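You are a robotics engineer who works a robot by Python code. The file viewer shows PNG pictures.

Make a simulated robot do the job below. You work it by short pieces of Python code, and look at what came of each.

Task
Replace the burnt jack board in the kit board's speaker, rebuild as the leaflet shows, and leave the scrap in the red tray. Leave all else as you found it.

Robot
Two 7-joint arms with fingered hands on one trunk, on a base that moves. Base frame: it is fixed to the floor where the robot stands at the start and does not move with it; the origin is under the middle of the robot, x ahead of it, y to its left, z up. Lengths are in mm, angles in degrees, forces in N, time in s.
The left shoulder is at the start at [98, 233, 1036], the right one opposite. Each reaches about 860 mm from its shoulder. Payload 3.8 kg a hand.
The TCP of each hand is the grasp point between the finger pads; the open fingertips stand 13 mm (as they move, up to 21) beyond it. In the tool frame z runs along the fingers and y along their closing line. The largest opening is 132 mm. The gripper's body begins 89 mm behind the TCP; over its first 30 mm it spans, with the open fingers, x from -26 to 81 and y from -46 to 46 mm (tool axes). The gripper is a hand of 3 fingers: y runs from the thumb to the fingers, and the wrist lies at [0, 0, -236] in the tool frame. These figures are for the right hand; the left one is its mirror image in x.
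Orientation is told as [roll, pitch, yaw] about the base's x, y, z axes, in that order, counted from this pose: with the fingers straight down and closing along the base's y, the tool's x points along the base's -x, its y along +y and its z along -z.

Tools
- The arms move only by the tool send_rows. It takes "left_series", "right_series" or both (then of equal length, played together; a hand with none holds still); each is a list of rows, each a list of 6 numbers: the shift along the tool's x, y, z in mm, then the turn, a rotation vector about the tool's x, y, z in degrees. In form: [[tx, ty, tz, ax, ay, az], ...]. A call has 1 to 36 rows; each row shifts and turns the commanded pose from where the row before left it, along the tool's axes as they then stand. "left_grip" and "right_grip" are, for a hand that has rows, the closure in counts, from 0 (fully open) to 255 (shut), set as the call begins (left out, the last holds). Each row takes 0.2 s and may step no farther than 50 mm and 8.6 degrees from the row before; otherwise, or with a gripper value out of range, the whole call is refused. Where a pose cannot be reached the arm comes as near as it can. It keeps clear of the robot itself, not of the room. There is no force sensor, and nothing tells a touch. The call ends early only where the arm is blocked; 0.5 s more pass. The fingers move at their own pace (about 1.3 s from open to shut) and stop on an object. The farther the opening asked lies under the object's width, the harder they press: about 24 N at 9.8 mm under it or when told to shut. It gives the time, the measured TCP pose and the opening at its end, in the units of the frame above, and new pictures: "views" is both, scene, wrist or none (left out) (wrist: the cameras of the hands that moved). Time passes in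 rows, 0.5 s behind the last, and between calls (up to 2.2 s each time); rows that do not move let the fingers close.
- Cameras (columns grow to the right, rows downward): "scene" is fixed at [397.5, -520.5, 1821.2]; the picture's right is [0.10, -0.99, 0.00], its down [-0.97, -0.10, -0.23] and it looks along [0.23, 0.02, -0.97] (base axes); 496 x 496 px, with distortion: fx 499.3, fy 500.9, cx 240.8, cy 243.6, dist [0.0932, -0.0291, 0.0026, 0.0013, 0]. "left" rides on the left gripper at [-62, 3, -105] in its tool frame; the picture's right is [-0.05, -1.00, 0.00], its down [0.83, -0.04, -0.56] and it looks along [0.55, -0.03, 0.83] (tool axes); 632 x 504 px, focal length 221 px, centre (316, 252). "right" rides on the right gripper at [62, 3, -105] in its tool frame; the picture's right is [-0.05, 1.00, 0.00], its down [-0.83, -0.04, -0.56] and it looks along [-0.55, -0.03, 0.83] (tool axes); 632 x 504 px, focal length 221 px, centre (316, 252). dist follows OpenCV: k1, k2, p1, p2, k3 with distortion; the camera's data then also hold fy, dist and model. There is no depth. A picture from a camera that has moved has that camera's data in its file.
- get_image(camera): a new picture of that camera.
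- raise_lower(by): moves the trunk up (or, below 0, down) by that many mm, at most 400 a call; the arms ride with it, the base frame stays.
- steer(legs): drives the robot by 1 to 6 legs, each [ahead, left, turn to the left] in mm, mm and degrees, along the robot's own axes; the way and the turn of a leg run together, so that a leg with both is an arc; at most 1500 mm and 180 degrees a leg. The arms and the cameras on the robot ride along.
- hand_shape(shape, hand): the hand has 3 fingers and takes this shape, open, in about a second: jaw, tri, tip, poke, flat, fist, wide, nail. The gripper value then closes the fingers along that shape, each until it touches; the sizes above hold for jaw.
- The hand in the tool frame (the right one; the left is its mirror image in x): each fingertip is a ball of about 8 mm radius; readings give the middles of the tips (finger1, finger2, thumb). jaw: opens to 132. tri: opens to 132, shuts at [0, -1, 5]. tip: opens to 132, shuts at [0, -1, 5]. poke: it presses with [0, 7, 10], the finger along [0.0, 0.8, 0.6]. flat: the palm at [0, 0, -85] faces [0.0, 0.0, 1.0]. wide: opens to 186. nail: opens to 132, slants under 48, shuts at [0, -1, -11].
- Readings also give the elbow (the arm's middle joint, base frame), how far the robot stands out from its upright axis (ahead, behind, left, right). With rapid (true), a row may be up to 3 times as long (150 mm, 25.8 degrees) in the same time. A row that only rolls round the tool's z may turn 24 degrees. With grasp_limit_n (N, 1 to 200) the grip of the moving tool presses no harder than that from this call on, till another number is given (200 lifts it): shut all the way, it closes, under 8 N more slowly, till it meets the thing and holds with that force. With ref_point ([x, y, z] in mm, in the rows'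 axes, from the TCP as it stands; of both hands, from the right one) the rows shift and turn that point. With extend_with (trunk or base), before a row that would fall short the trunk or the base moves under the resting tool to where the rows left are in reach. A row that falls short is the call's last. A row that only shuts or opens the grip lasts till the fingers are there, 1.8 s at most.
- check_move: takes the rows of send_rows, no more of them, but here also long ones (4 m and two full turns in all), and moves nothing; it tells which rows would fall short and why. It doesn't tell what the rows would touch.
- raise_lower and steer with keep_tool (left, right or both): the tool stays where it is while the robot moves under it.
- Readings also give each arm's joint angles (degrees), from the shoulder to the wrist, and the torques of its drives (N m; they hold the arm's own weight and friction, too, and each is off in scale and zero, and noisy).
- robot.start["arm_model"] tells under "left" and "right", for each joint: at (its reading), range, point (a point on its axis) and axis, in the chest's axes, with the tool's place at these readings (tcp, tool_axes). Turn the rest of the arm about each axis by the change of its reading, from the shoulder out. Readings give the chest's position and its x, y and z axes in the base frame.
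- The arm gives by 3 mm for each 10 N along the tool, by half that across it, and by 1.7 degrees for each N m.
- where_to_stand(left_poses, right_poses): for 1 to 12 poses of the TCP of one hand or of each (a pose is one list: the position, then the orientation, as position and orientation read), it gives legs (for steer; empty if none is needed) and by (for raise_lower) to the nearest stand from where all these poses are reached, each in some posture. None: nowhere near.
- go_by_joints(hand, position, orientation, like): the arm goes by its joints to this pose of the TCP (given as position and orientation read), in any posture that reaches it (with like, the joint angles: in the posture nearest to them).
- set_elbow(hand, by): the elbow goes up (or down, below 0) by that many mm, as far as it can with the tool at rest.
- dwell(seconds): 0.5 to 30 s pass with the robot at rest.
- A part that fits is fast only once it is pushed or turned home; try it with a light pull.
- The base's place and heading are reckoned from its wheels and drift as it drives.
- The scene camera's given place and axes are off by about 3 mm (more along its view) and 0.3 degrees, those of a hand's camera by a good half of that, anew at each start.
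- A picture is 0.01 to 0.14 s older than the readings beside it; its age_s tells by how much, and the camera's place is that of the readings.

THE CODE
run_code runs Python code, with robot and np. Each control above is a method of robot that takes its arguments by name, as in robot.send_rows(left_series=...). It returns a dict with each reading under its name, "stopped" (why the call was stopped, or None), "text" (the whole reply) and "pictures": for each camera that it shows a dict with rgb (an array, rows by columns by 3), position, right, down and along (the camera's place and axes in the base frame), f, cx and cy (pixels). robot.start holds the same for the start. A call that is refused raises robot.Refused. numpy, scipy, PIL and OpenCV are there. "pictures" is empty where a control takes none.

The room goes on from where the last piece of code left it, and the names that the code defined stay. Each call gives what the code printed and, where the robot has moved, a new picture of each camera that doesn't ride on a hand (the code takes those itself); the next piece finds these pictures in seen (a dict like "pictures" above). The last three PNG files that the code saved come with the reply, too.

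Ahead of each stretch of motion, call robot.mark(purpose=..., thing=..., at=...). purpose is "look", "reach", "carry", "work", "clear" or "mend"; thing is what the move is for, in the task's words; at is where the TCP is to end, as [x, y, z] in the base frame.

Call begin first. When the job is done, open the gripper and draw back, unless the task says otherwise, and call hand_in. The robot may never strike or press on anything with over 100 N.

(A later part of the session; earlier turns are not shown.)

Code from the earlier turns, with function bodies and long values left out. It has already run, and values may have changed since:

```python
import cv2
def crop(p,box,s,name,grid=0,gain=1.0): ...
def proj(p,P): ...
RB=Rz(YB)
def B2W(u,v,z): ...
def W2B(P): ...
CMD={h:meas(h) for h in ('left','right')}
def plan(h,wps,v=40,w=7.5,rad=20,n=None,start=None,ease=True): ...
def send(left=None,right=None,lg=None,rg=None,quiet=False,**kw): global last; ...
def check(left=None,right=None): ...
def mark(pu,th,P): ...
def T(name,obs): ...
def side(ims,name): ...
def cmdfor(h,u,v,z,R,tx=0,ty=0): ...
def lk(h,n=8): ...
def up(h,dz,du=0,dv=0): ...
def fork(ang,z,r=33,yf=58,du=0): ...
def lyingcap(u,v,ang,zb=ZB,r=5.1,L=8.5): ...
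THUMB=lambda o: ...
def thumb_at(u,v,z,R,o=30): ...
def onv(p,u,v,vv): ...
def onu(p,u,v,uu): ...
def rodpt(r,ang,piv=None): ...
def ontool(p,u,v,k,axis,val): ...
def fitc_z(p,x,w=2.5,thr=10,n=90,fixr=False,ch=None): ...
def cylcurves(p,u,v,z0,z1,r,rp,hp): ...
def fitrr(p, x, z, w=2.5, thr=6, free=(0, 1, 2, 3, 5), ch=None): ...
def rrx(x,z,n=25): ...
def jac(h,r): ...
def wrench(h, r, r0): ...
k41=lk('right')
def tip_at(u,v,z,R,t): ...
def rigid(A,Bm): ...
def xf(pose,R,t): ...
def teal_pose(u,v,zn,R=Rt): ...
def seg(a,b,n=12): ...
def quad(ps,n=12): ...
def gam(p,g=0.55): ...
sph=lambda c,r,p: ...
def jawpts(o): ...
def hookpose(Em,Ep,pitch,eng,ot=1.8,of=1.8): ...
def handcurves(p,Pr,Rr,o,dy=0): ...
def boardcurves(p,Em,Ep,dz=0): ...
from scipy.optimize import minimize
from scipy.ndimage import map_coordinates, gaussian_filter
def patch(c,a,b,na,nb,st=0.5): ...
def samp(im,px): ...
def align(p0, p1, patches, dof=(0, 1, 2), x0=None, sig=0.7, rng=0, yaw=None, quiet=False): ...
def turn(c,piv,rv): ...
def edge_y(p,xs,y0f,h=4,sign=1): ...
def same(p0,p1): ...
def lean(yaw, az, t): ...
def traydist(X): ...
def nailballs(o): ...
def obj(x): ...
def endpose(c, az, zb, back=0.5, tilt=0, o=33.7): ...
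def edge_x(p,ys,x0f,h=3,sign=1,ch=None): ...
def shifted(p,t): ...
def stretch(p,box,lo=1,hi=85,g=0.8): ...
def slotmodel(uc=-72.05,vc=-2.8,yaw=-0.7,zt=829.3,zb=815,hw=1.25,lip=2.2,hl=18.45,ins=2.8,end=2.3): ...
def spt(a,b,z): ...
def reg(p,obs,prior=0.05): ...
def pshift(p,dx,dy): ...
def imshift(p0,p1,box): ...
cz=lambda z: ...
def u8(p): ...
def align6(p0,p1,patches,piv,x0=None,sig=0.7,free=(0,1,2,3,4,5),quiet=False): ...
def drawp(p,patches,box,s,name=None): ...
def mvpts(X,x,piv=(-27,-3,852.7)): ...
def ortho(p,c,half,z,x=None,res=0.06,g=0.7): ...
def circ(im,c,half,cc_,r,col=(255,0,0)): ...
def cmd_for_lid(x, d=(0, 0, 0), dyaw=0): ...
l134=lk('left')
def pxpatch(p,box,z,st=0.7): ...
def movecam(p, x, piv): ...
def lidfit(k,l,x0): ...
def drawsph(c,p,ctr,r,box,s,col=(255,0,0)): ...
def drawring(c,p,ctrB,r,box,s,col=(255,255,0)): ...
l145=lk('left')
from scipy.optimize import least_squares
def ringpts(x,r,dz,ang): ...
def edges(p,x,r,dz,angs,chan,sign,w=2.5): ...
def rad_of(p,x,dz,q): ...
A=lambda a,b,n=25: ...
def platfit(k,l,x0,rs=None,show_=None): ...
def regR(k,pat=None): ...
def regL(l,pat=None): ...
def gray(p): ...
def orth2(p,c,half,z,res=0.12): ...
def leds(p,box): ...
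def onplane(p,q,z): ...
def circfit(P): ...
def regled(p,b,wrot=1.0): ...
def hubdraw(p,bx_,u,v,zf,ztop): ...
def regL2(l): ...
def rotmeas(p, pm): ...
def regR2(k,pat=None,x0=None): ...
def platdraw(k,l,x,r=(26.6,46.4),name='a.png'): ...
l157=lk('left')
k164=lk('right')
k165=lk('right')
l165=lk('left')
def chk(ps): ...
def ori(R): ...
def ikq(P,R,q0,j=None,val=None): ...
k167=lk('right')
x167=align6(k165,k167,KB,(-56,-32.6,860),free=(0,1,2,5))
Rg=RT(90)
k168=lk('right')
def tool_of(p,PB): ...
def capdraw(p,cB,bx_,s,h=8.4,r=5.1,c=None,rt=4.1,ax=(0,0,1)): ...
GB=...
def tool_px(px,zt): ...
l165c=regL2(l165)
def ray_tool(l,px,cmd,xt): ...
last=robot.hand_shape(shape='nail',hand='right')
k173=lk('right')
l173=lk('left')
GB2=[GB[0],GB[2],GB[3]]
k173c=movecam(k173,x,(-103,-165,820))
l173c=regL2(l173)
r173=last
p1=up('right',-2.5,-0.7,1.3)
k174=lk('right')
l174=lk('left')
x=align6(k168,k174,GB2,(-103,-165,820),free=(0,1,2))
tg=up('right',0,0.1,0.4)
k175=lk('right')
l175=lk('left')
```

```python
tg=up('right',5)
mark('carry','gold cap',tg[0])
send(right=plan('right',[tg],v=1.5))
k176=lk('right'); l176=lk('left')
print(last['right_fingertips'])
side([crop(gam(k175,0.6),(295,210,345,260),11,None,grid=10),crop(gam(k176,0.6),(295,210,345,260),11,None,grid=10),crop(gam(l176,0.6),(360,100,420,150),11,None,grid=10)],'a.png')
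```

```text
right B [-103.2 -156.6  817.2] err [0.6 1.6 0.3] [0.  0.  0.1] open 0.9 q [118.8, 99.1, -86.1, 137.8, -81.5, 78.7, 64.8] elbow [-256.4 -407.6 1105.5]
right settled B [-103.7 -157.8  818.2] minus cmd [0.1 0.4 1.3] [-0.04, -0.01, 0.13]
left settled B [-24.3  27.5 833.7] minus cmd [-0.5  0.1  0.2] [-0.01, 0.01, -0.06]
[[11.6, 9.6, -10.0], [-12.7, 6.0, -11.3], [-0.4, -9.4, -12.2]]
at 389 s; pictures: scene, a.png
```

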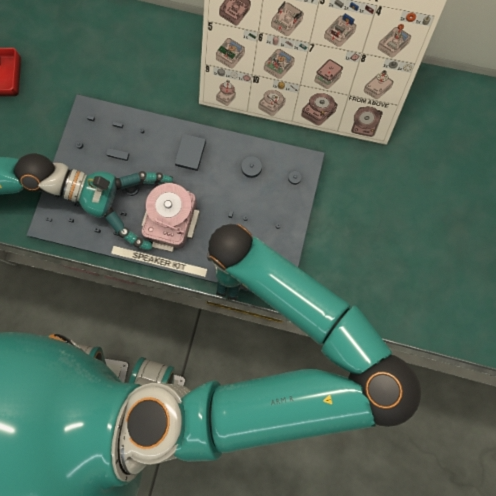

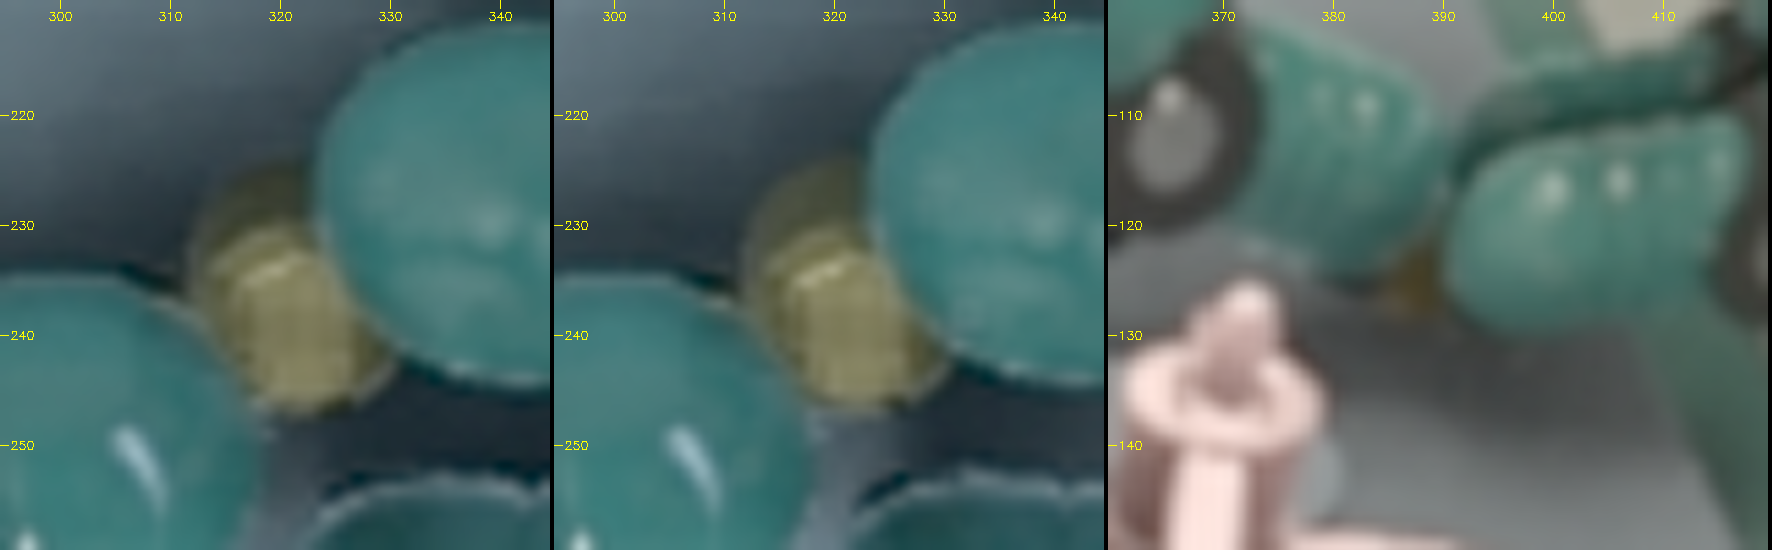

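```python
def z(p,c,h,s,g=0.7): return crop(gam(p,g),(int(c[0]-h),int(c[1]-h),int(c[0]+h),int(c[1]+h)),s,None)
pin=B2W(-56.6,-32.4,866)
ims=[]
for p in (l157,l145,l134,k41,k164,k165):
    q=proj(p,pin if p is not l134 else B2W(-56.6,-32.4,887))[0]; ims.append(z(p,q,16,10))
side(ims,'a.png')
ims=[]
for n in range(14,23):
    k=globals().get('k%d'%n)
    if k is None: continue
    im=k['rgb'].astype(float); y=(im[...,0]+im[...,1])/2-im[...,2]; y=gaussian_filter(y,3); y[330:]=0; y[:, :150]=0; y[:,500:]=0
    cy,cx=np.unravel_index(np.argmax(y),y.shape); print(n,np.round(W2B(k['cmd'][0]),1),cx,cy,round(y.max()))
    if cy>20: ims.append(z(k,(cx,cy),18,6,0.6))
side(ims,'b.png')
```

```text
14 [-10.    0.7 892. ] 294 152 35
15 [-54.6 -38.3 891. ] 325 225 32
16 [-50.8 -30.6 874.7] 320 229 64
17 [-50.5 -30.  874.7] 320 226 47
18 [-50.5 -30.  883.7] 451 44 0
19 [-102.2 -168.6  864.2] 300 220 42
20 [-102.5 -168.4  828. ] 307 235 49
21 [-102.5 -153.9  835. ] 299 230 29
22 [-51.3 -10.  884.5] 307 196 2
at 389 s; pictures: a.png, b.png
```

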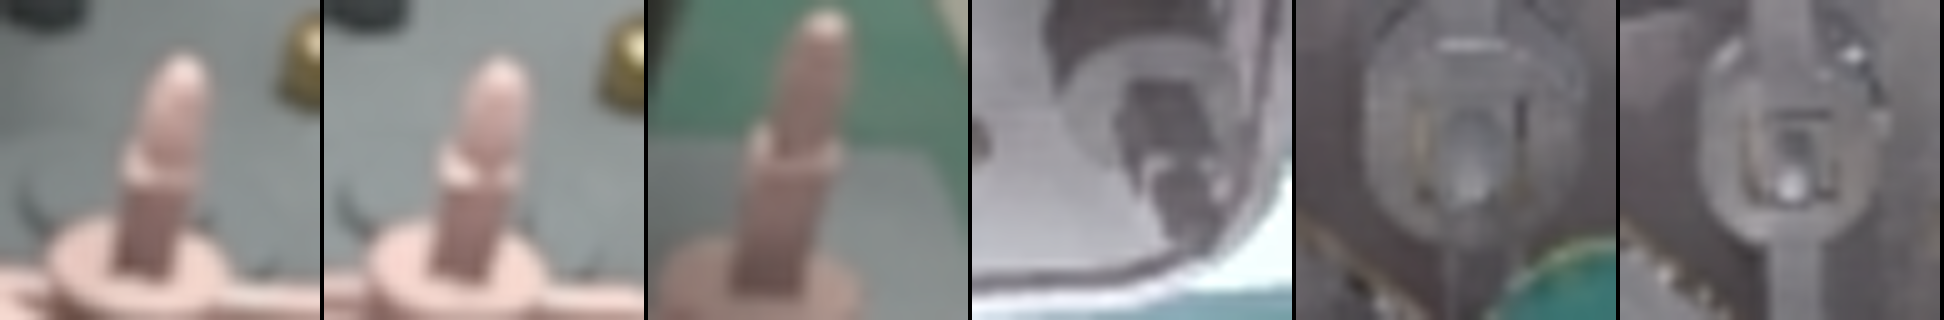

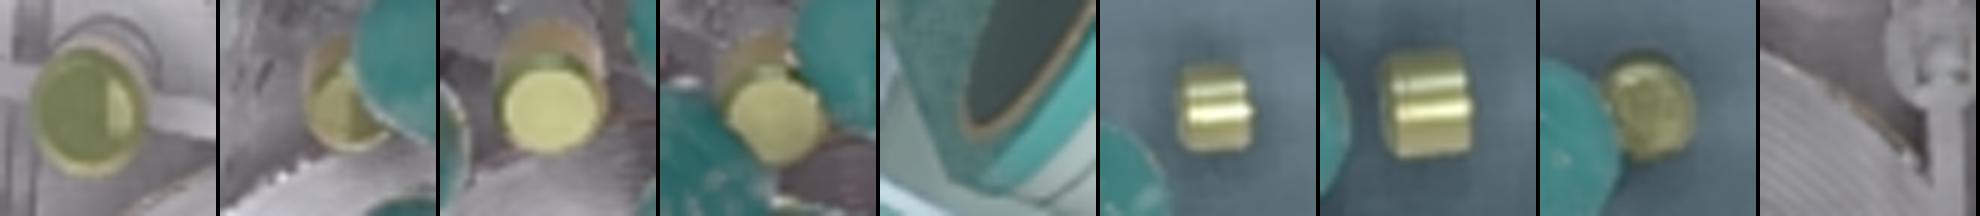

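```python
capT=tool_px((321.6,239.8),-9.3); print(capT)
pin165=onplane(k165,np.array([315.7,189.3]),870.0)[0]; print(pin165)
l157c=regL2(l157)
r=T('pin tip',[(k165,315.7,189.3),(l165c,369.4,127.6)])
hov=cmdfor('right',pin165[0],pin165[1],874.0,Rg,capT[0],capT[1])
print(W2B(hov[0]))
w1=up('right',22,2,8); w1b=(B2W(-80,-95,880),Rg); w2=(hov[0]+RB@np.array([-2,-8,9.]),Rg)
ps=plan('right',[w1,w1b,w2,hov],v=16,rad=20)
check(right=ps)
mark('carry','gold cap',hov[0])
send(right=ps)
k177=lk('right'); l177=lk('left')
print(last['right_fingertips'])
side([crop(gam(k177,0.6),(285,200,355,270),12,None,grid=10),crop(gam(l177,0.6),(335,85,415,155),12,None,grid=10)],'a.png')
```

```text
[ 4.4  1.1 -9.3]
[-57.1 -33.4 870. ]
pose [-0.4, -0.01, -0.12, -0.19, -0.03, -0.04] ncc [0.63, 0.98, 0.46, 0.99, 0.98, 0.99, 0.98, 0.99, 1.0, 0.98, 0.94, 0.99]
pin tip [-56.9 -33.8 871. ] [0.2, 0.2]
[-55.8 -29.2 874.4]
12 every row is in reach
right fingertips at the last pose, as now bent (base frame): [[618.0, -373.0, 885.0], [625.0, -350.0, 886.0], [639.0, -364.0, 887.0]]
right B [-55.1 -28.7 875.4] err [0.7 0.5 1. ] [-0.1  0.1  0. ] open 0.9 q [129.9, 72.7, -82.3, 123.5, -73.2, 85.6, 79.2] elbow [-134.5 -315.1 1124.8]
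right settled B [-56.  -27.4 875.3] minus cmd [-0.2  1.8  0.9] [0.07, 0.09, 0.05]
left settled B [-24.3  27.4 833.7] minus cmd [-0.5 -0.   0.2] [0.0, 0.01, -0.06]
[[11.6, 9.6, -10.0], [-12.7, 6.0, -11.3], [-0.4, -9.4, -12.2]]
at 392 s; pictures: scene, a.png
```

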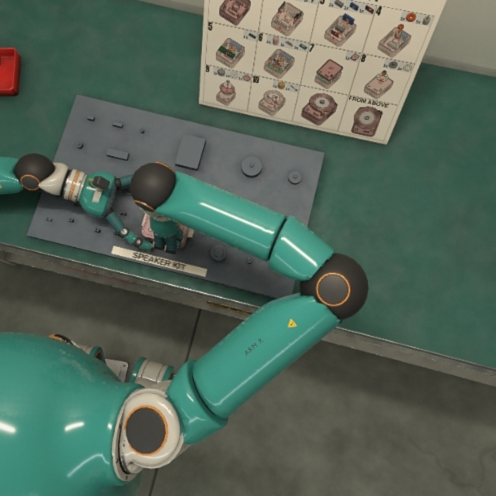

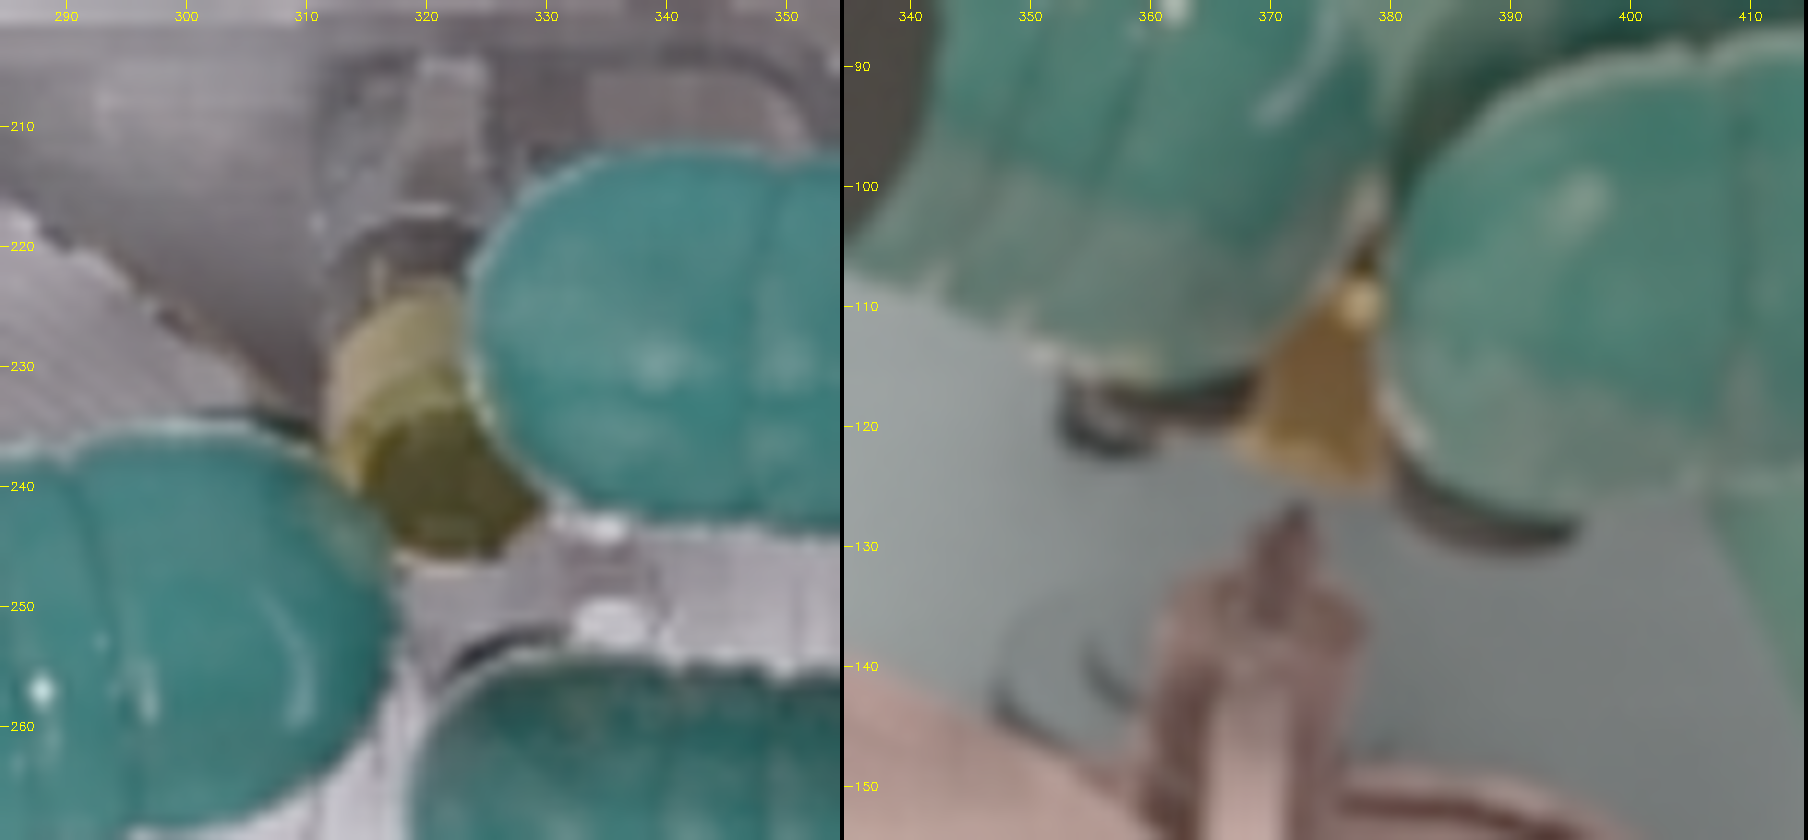

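```python
KB=[pxpatch(k165,b,z,0.5) for b,z in [((335,148,362,172),852.7),((250,160,300,176),852.7),((310,160,321,174),865.5),((236,178,275,200),861),((205,143,240,168),819),((295,132,316,152),819),((290,2,340,40),818),((150,22,185,55),818)]]
def regR3(k):
    x=align6(k165,k,KB,(-56,-32.6,865),free=(0,1,2,5),x0=(-1.4,0,0,0,0,0) if False else None); return movecam(k,x,(-56,-32.6,865))
k177c=regR3(k177); l177c=regL2(l177)
PIN=np.array([-56.9,-33.8,871.0])
def cyl(c,p,ctr,r,h,bx_,s,tilt=(0,0),col=(255,0,0),rt=None):
    x=[ctr[0],ctr[1],ctr[2],tilt[0],tilt[1]]
    for rr,dz in ((r,0),(r,h-1.0),(rt or r-1.0,h)):
        q=proj(p,ringpts(x,rr,dz,A(0,360,60))); cv2.polylines(c,[np.round((q-np.array(bx_[:2])+0.5)*s*8).astype(np.int32)],True,col,1,cv2.LINE_AA,3)
def both(k,l,ctr,tilt=(0,0),r=4.95,h=7.6,name='a.png',bk=(298,205,344,255),bl=(352,100,398,150)):
    ims=[]
    for p,bx_ in ((k,bk),(l,bl)):
        c=crop(gam(p,0.6),bx_,20,None,grid=10)
        cyl(c,p,ctr,r,h,bx_,20,tilt)
        drawring(c,p,(PIN[0],PIN[1],865.8),5.5,bx_,20,(255,255,0)); drawring(c,p,(PIN[0],PIN[1],PIN[2]),0.6,bx_,20,(0,255,0)); drawring(c,p,(PIN[0],PIN[1],868.5),1.6,bx_,20,(0,255,0))
        ims.append(c)
    side(ims,name)
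def capfit(k,l,ptsK_bot,ptsK_top,ptsL_bot,x0,r=4.95,h=7.6):
    def dmin(p,x,rr,dz,pts):
        q=proj(p,ringpts(x,rr,dz,A(0,360,720))); return [np.min(np.linalg.norm(q-np.array(z),axis=1)) for z in pts]
    def res(x): return np.r_[dmin(k,x,r,0,ptsK_bot),dmin(k,x,r-0.9,h,ptsK_top),dmin(l,x,r,0,ptsL_bot),x[3:]*0.05]
    s=least_squares(res,x0,diff_step=None,x_scale=1,jac='3-point',method='trf'); 
    s=minimize(lambda x:np.sum(res(x)**2),x0,method='Nelder-Mead',options=dict(initial_simplex=np.vstack([x0,np.array(x0)+np.diag([.5,.5,.5,2,2])]),xatol=0.01,fatol=1e-5,maxiter=3000))
    print(np.round(s.x,2),np.round(res(s.x),2)); return s.x
Kb=[(319.8,223.8),(316,225.1),(313.4,227.6),(311.8,231.5)]; Kt=[(321.5,233.2),(317.2,234.6),(314.7,238.5),(317,244),(322,246.2),(327,244.3)]
Lb=[(367.0,121.9),(370,123.7),(374,124.9),(377.5,125.1)]
xc=capfit(k177c,l177c,Kb,Kt,Lb,np.array([-57,-33.8,875,0,0.]))
both(k177c,l177c,xc[:3],xc[3:])
```

```text
pose [0.73, 0.35, -1.84, 0.0, 0.0, 0.13] ncc [0.34, 0.35, 0.44, 0.91, 0.91, 0.85, 0.58, 0.92]
pose [-1.86, 0.67, 0.22, -0.39, -0.2, -0.08] ncc [0.6, 0.86, 0.53, 0.52, 0.99, 0.99, 0.97, 0.99, 0.98, 0.51, 0.94, 0.47]
[-57.5 -32.9 875.1  -3.7  -4. ] [ 0.3  0.3  0.   0.1  0.2  0.   0.3  0.4  0.5  0.4  1.   0.3  0.2  0.7 -0.2 -0.2]
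at 392 s; pictures: a.png
```

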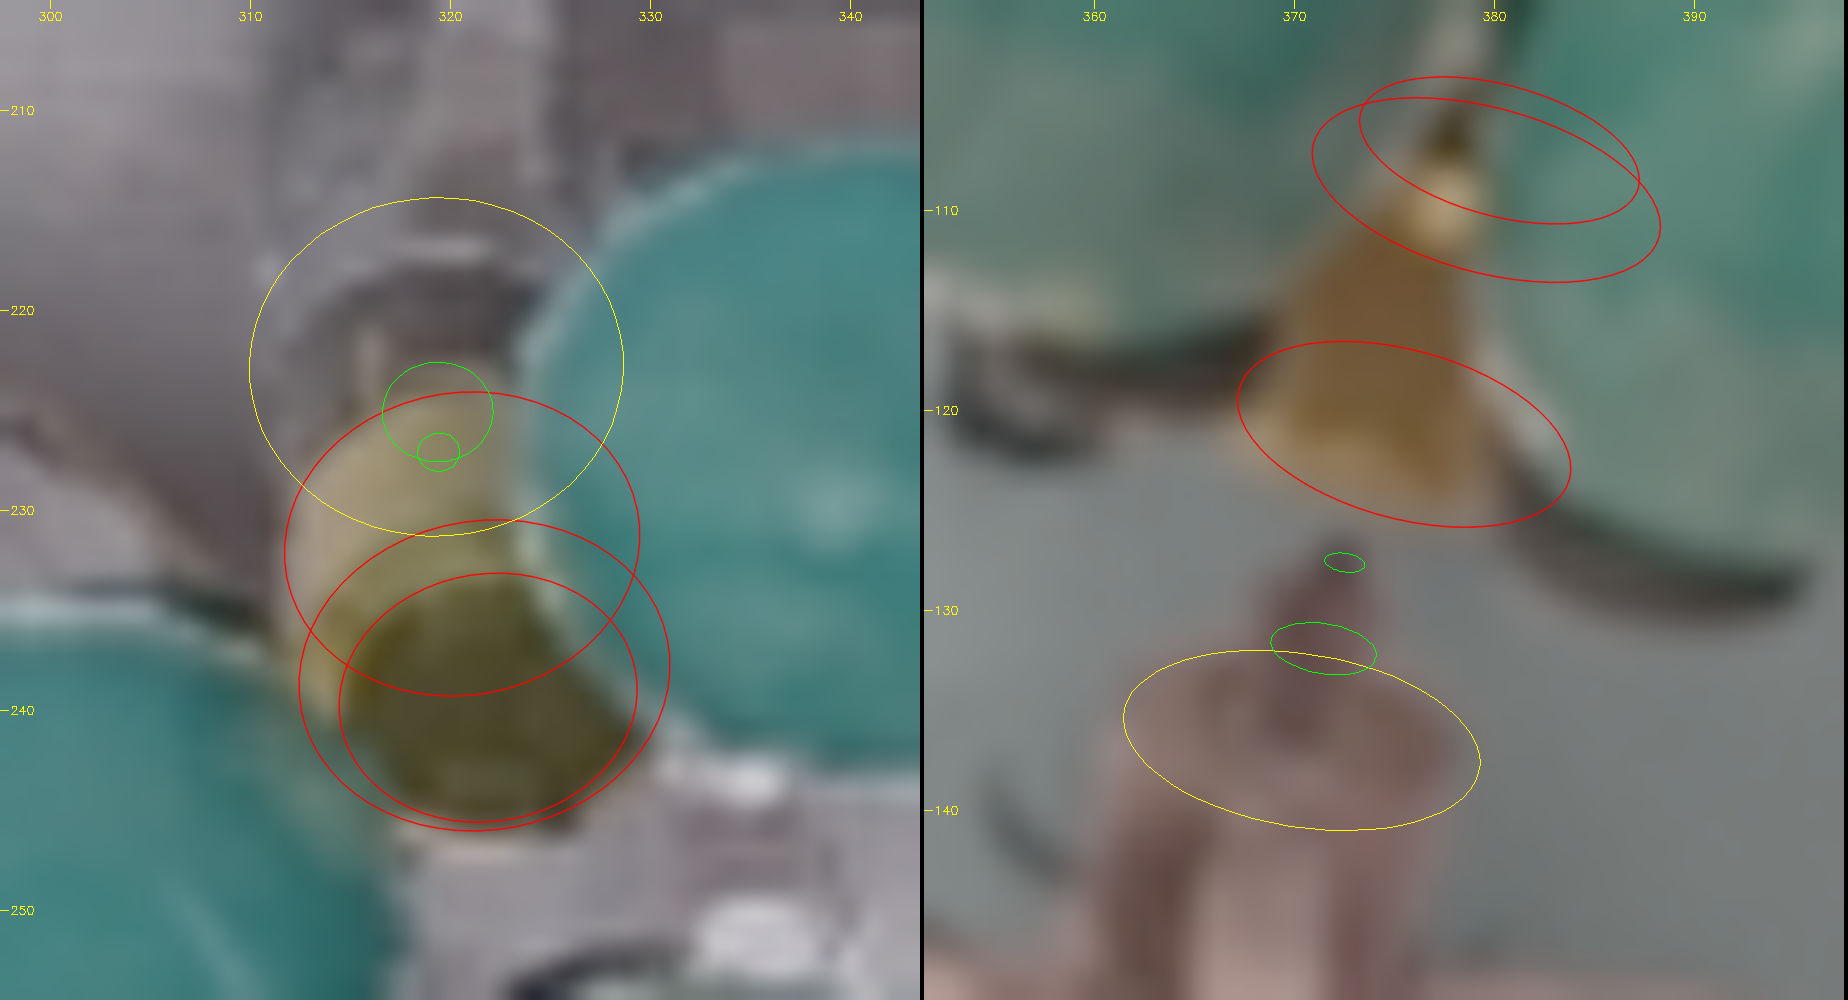

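```python
c=(-56.9,-33.8)
def grid(im,c,half,st=5):
    n=im.shape[0]; s=n/(2*half)
    for d in np.arange(-half//st*st,half+1,st):
        p=int((half-d)*s); cv2.line(im,(p,0),(p,n),(255,255,0) if d==0 else (90,90,0),1); cv2.line(im,(0,p),(n,p),(255,255,0) if d==0 else (90,90,0),1)
    return im
def orthoS(p,c,half,z,res=0.05):
    im=ortho(p,c,half,z,res=res,g=1.0).astype(float); lo,hi=np.percentile(im,(1,99)); return np.clip((im-lo)/(hi-lo)*255,0,255).astype(np.uint8).copy()
k167c=movecam(k167,x167,(-56,-32.6,860))
side([grid(orthoS(k165,c,16,866),c,16),grid(orthoS(k177c,c,16,866),c,16),grid(orthoS(k164,c,16,866),c,16)],'a.png')
side([crop(gam(k177,0.8),(150,60,450,330),3.2,None,grid=20),crop(gam(k165,0.8),(150,60,450,330),3.2,None,grid=20)],'b.png')
```

```text
at 392 s; pictures: a.png, b.png
```

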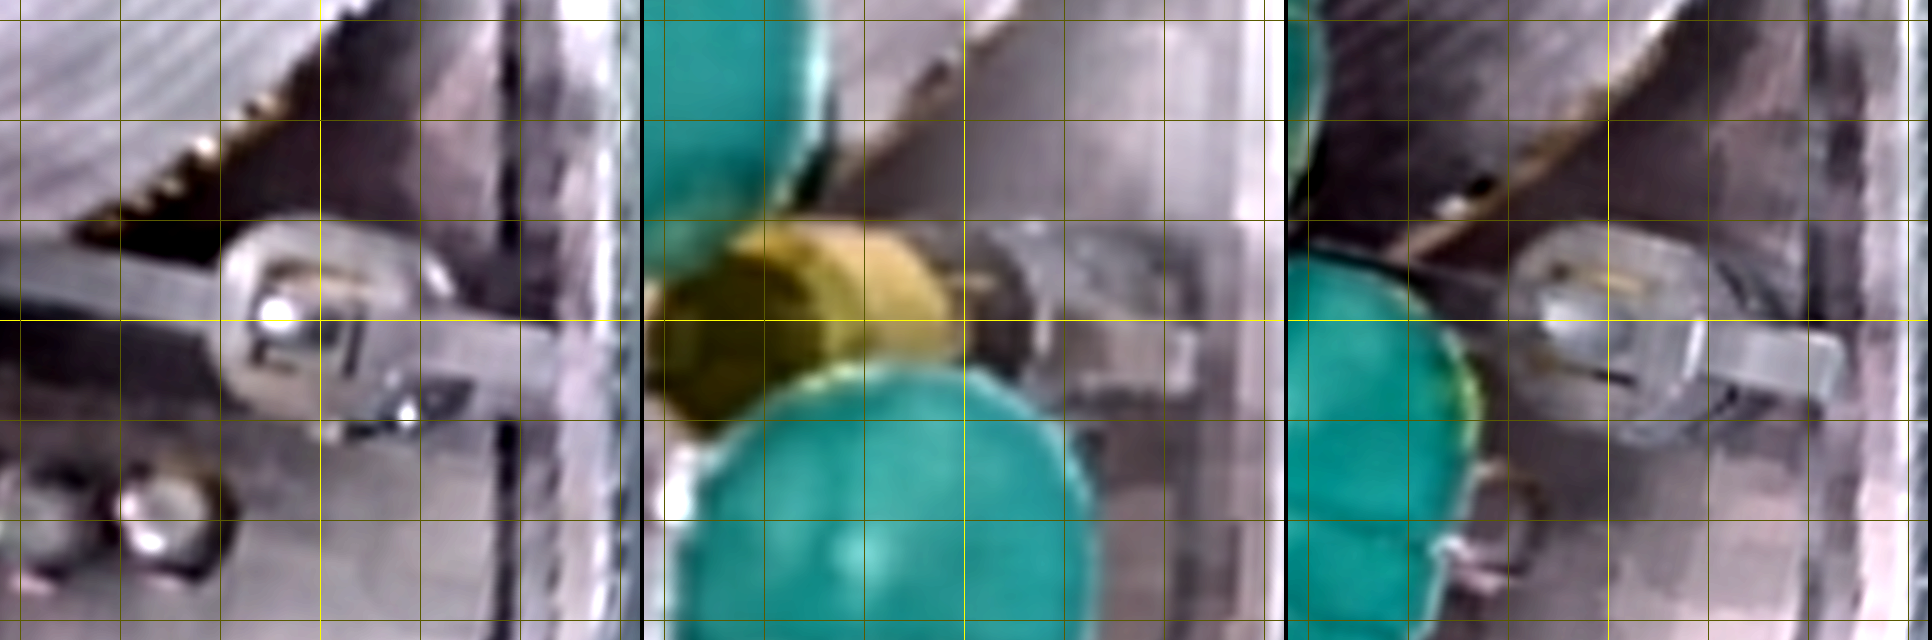

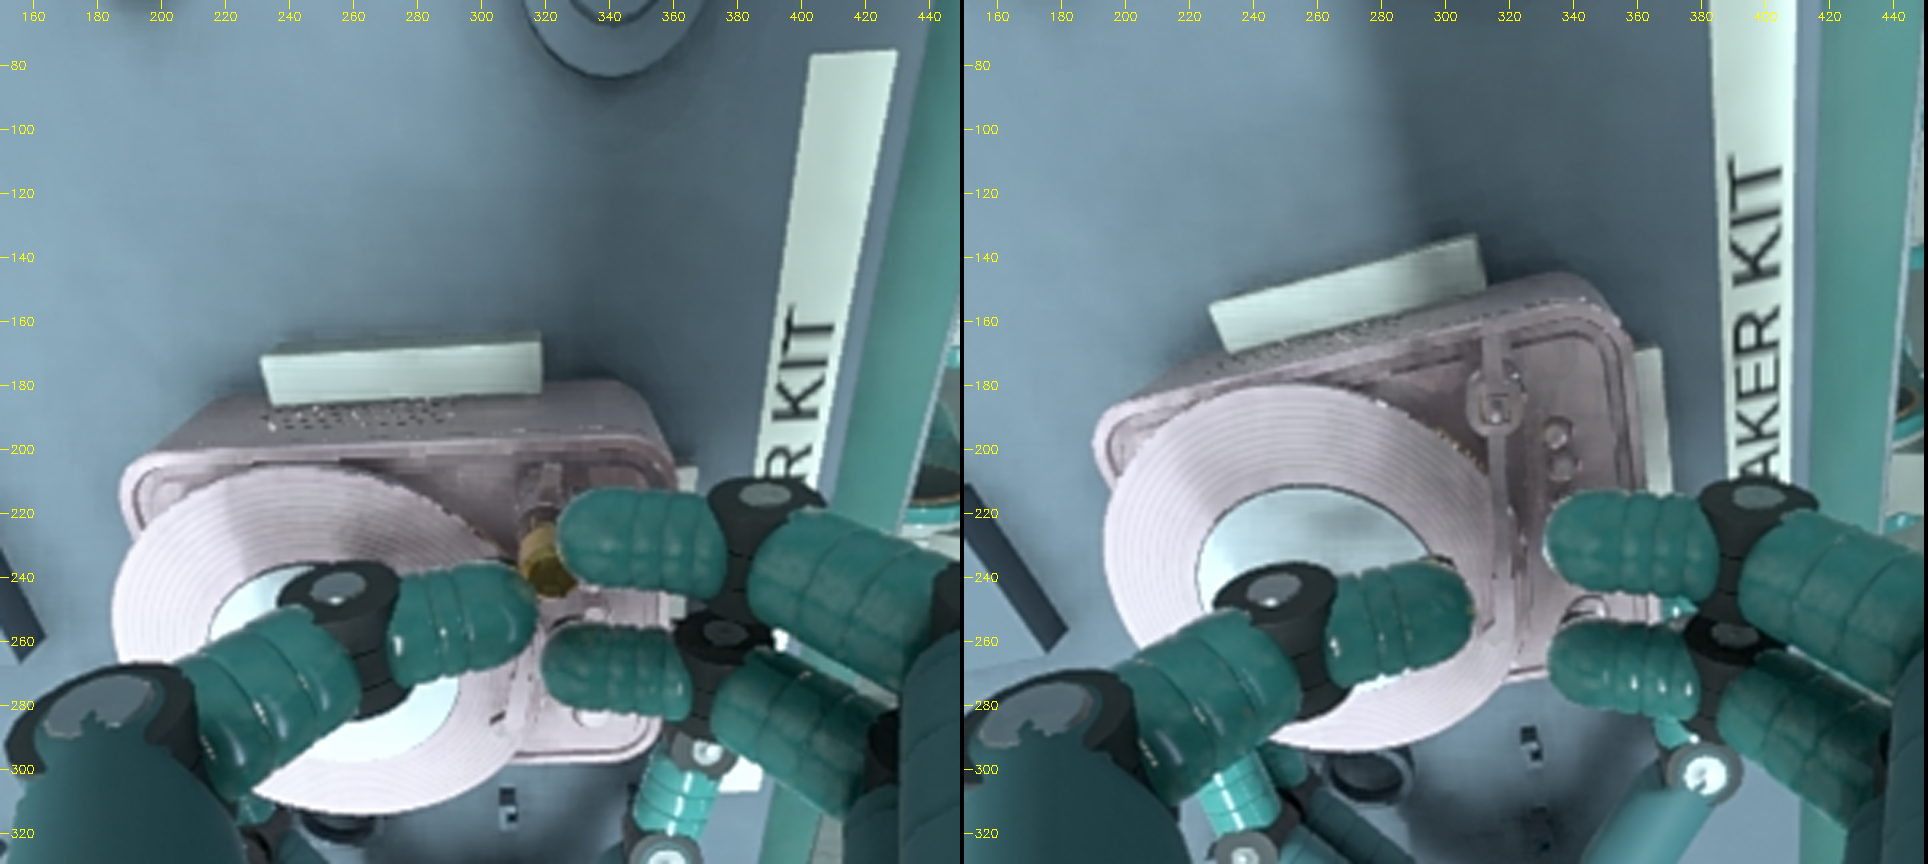

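```python
def hubfit(k,l,K,L,x0):
    def dmin(p,x,rr,pts):
        q=proj(p,ringpts([x[0],x[1],x[2],0,0],rr,0,A(0,360,720))); return [np.min(np.linalg.norm(q-np.array(z),axis=1)) for z in pts]
    f=lambda x: np.r_[dmin(k,x,x[3],K),dmin(l,x,x[3],L)]
    s=minimize(lambda x:np.sum(f(x)**2),x0,method='Nelder-Mead',options=dict(initial_simplex=np.vstack([x0,np.array(x0)+np.eye(4)*0.4]),xatol=0.01,fatol=1e-5)); print('hub',np.round(s.x,2),np.round(f(s.x),1)); return s.x
side([crop(stretch(k165,(300,172,332,204),60,170) if False else gam(k165,1.0),(300,172,332,204),19,None,grid=5,gain=1.6),crop(gam(l165,1.0),(352,120,384,152),19,None,grid=5,gain=1.4),crop(gam(l173,1.0),(355,120,387,152),19,None,grid=5,gain=1.0)],'a.png')
side([crop(gam(k177,1.0),(304,208,336,240),19,None,grid=5,gain=1.8),crop(gam(l177,1.0),(355,114,387,146),19,None,grid=5,gain=1.7)],'b.png')
```

```text
at 392 s; pictures: a.png, b.png
```

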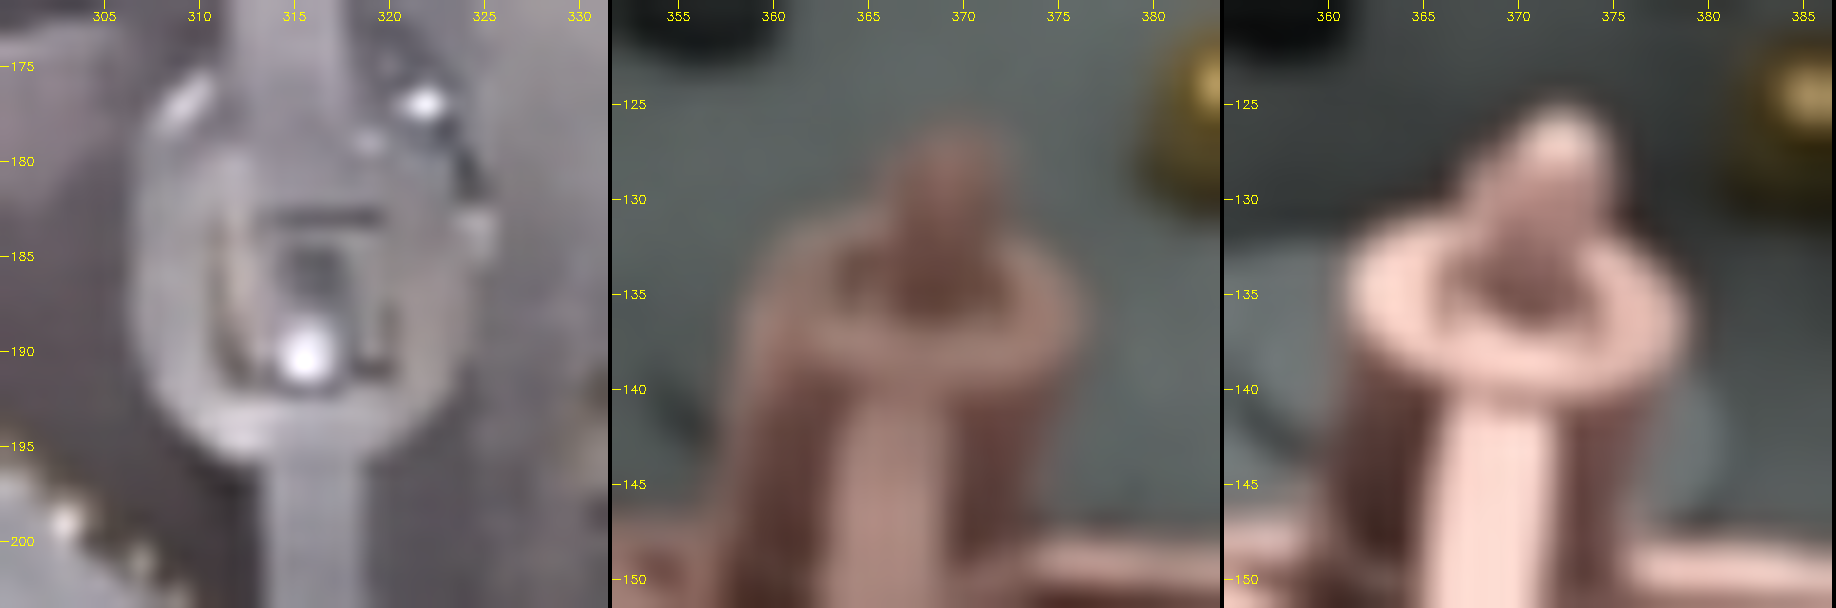

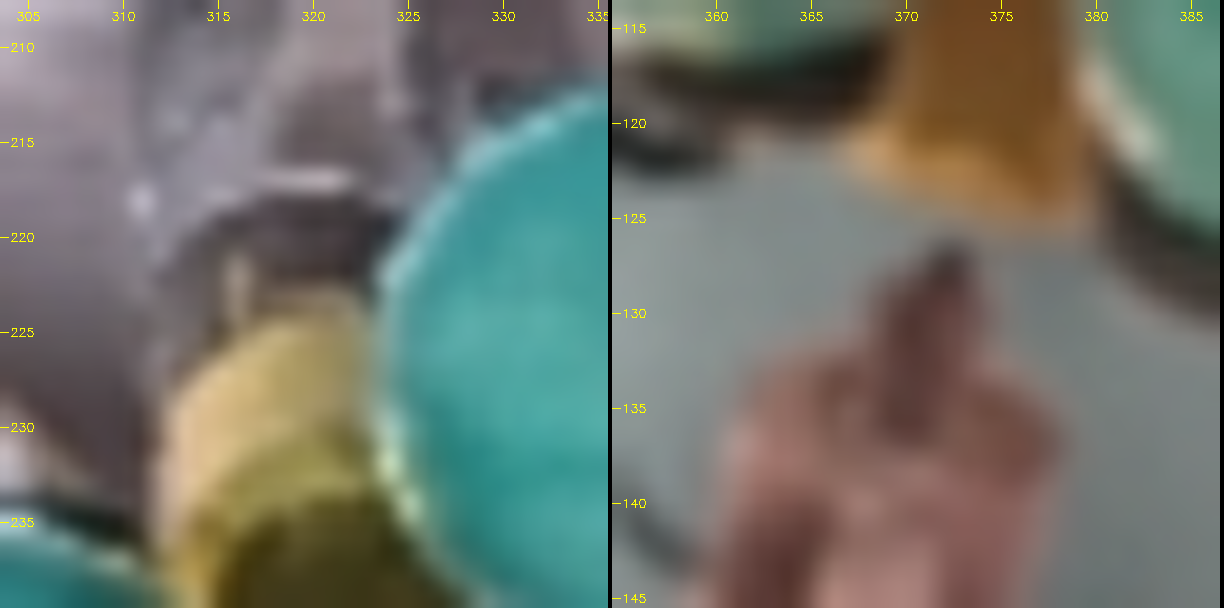

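```python
h165=hubfit(k165,l165c,[(306.6,187.5),(311.5,195.5),(319.5,195.1),(324.3,186.8),(307.6,191.5),(322.8,192)],[(358.6,134.6),(376.8,136.6),(368.5,140.6),(364.5,131.0),(374,139.6)],np.array([-56.9,-33,866,5.2]))
print('pin base k165',onplane(k165,np.array([315.9,187.0]),h165[2]),'pin tip',end=' '); T('',[(k165,315.7,189.9),(l165c,369.9,126.8)])
print('pin base left',end=' '); T('',[(k165,315.9,187.0),(l165c,368.6,135.4)])
h177=hubfit(k177c,l177c,[(320,217.4),(314.8,218.8),(311.8,222.5),(311.2,225.5)],[(360.6,135.2),(378.4,137.0),(365.8,131.9),(375,133.6)],np.array([-56.9,-33,866,5.2]))
Kb=[(319.8,223.9),(316,225.3),(313.4,227.8),(311.7,231.5)]; Kt=[(321.5,233.2),(317.2,234.6),(314.5,238.8),(317,244.6),(322,246.6),(327,244.6)]
Lb=[(366.6,121.6),(370,123.9),(374,125.1),(377.5,125.4)]
xc=capfit(k177c,l177c,Kb,Kt,Lb,np.array([-57,-33.8,875,0,0.]),r=5.05,h=7.8)
print('cap-hub',np.round(xc[:3]-h177[:3],2))
```

```text
hub [-56.9 -33.7 866.3   5.4] [0.7 0.3 0.1 0.4 0.3 0.2 0.5 0.3 0.5 0.5 0. ]
pin base k165 [[-57.2 -33.5 866.3]] pin tip  [-57.  -33.6 871.6] [0.1, 0.1]
pin base left  [-57.3 -33.6 866.6] [0.0, 0.0]
hub [-56.5 -32.6 866.5   5. ] [0.3 0.2 0.8 0.9 1.6 0.1 0.4 0.1]
[-57.4 -32.7 875.   -2.2  -4.1] [ 0.3  0.1  0.1  0.1  0.2  0.1  0.3  0.4  0.4  0.2  0.9  0.3  0.2  0.6 -0.1 -0.2]
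cap-hub [-0.9 -0.   8.5]
at 392 s; pictures: none, as the robot has not moved
```

```python
r177=last
c=turn(CMD['right'],(-56.7,-33,876),(1.0,2.5,0))
tg=(c[0]+RB@np.array([0.5,0.3,-2.6]),c[1])
mark('carry','gold cap',tg[0])
send(right=plan('right',[tg],v=1.0,w=1.0))
k178=lk('right'); l178=lk('left')
KP=[pxpatch(k177c,b,z,0.5) for b,z in [((186,196,215,225),852.7),((226,160,245,190),819),((305,158,325,184),819),((235,194,300,212),855),((308,201,330,221),865.5),((335,190,362,208),852.7),((310,280,358,302),852.7),((308,62,372,88),816),((398,70,434,90),813)]]
def regR4(k,x0=None):
    x=align6(k177c,k,KP,(-56,-32.6,865),x0=x0); return movecam(k,x,(-56,-32.6,865))
LQ=[pxpatch(l177c,b,z,0.5) for b,z in [((205,215,240,245),852.7),((385,207,430,245),853),((330,230,385,248),852),((258,280,282,300),817),((350,280,378,302),817),((332,376,356,413),815),((222,350,252,400),815),((140,183,170,212),820),((358,140,382,165),862),((352,180,372,198),864)]]+[pxpatch(l177c,(490,138,590,215),100,1.5)]
def regL3(l):
    l=same(l177c,l); x=align6(l177c,l,LQ,(-56,-32.6,865),free=(0,1,2)); return movecam(l,x,(-56,-32.6,865))
k178c=regR4(k178); l178c=regL3(l178)
CK=[pxpatch(k177c,(311.5,225,323,246),879,0.25),pxpatch(k177c,(317,238,329,248),882,0.25)]
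print('cap R',end=' '); xr=align6(k177c,k178c,CK,(-57.4,-32.7,875),free=(0,1),x0=(0.5,0.3,-2.6,1,2.5,0))
CL=[pxpatch(l177c,(366,108,381,126),(1,-29),0.25)]
print('cap L',end=' '); xl_=align6(l177c,l178c,CL,(-57.4,-32.7,875),free=(0,2),x0=(0.5,xr[1],-2.6,1,2.5,0))
print('cap R',end=' '); xr=align6(k177c,k178c,CK,(-57.4,-32.7,875),free=(0,1),x0=(0.5,0.3,xl_[2],1,2.5,0))
PIN=np.array([-56.9,-32.3,871.7])
both(k178c,l178c,xc[:3]+np.array([xl_[0],xr[1],xl_[2]]),(xc[3]+1,xc[4]+2.5),r=5.05,h=7.8)
```

```text
right B [-55.1 -27.6 872.6] err [0.2 1.3 0.8] [-0.2 -0.3 -0. ] open 0.9 q [129.0, 72.8, -82.1, 121.9, -71.5, 85.4, 77.3] elbow [-138.7 -316.7 1123.4]
right settled B [-54.1 -30.2 873.2] minus cmd [ 1.2 -1.4  1.4] [-0.04, -0.33, -0.03]
left settled B [-24.3  27.5 833.7] minus cmd [-0.5  0.1  0.2] [-0.01, 0.01, -0.06]
pose [1.08, 0.19, -2.28, 0.14, 0.7, 0.26] ncc [0.97, 0.99, 0.97, 0.9, 0.73, 0.95, 0.99, 0.88, 0.99]
pose [0.05, -0.04, 0.0, 0.0, 0.0, 0.0] ncc [1.0, 1.0, 1.0, 1.0, 1.0, 1.0, 1.0, 1.0, 0.97, 1.0, 0.99]
cap R pose [-0.13, 0.98, -2.6, 1.0, 2.5, 0.0] ncc [0.97, 0.98]
cap L pose [0.44, 0.98, -1.98, 1.0, 2.5, 0.0] ncc [0.85]
cap R pose [-0.12, 0.6, -1.98, 1.0, 2.5, 0.0] ncc [0.97, 0.98]
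at 393 s; pictures: scene, a.png
```

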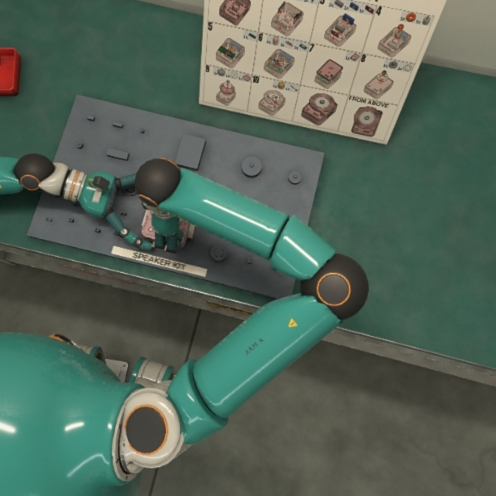

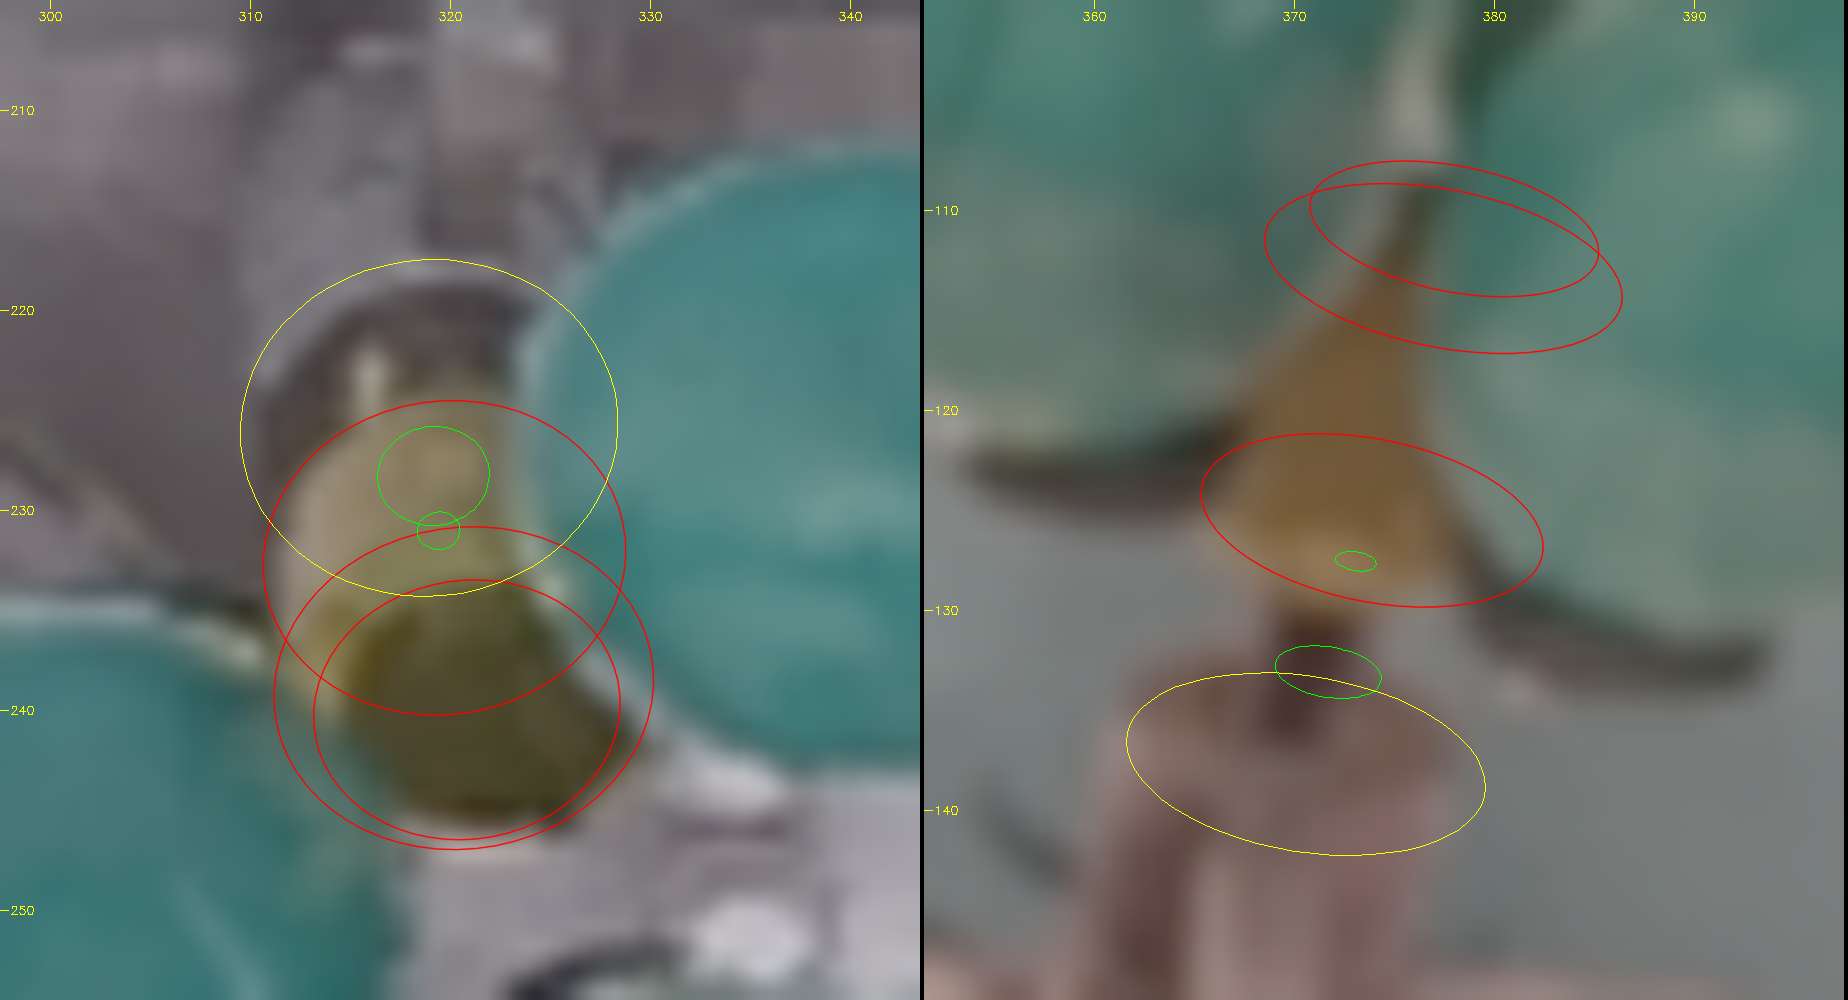

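```python
p1=up('right',-0.6,0.35,0.1); tg=up('right',-3.4,0.35,0.1)
mark('carry','gold cap',tg[0])
send(right=[p1]+plan('right',[tg],v=1.0,start=p1))
k179=lk('right'); l179=lk('left')
print(last['right_fingertips'],wrench('right',last,r177))
bk=(298,205,344,255); bl=(352,100,398,150)
side([crop(gam(k179,0.6),bk,16,None,grid=10),crop(gam(l179,0.6),bl,16,None,grid=10)],'a.png')
```

```text
right B [-54.3 -28.9 870.7] err [ 0.8 -0.1  2.3] [-0.1 -0.2 -0. ] open 0.0 q [128.6, 72.6, -82.2, 121.7, -71.8, 85.3, 77.1] elbow [-137.4 -314.1 1121.6]
right settled B [-54.5 -28.1 870.1] minus cmd [0.5 0.6 1.7] [-0.08, 0.08, 0.01]
left settled B [-25.4  27.6 834.4] minus cmd [-1.6  0.2  0.8] [-0.09, 0.04, -0.13]
[[12.3, 5.9, -11.7], [-12.4, 4.5, -11.8], [0.1, -7.2, -12.8]] [   0.5    1.3   -3.6 -405.1  383.2   70.1]
at 395 s; pictures: scene, a.png
```

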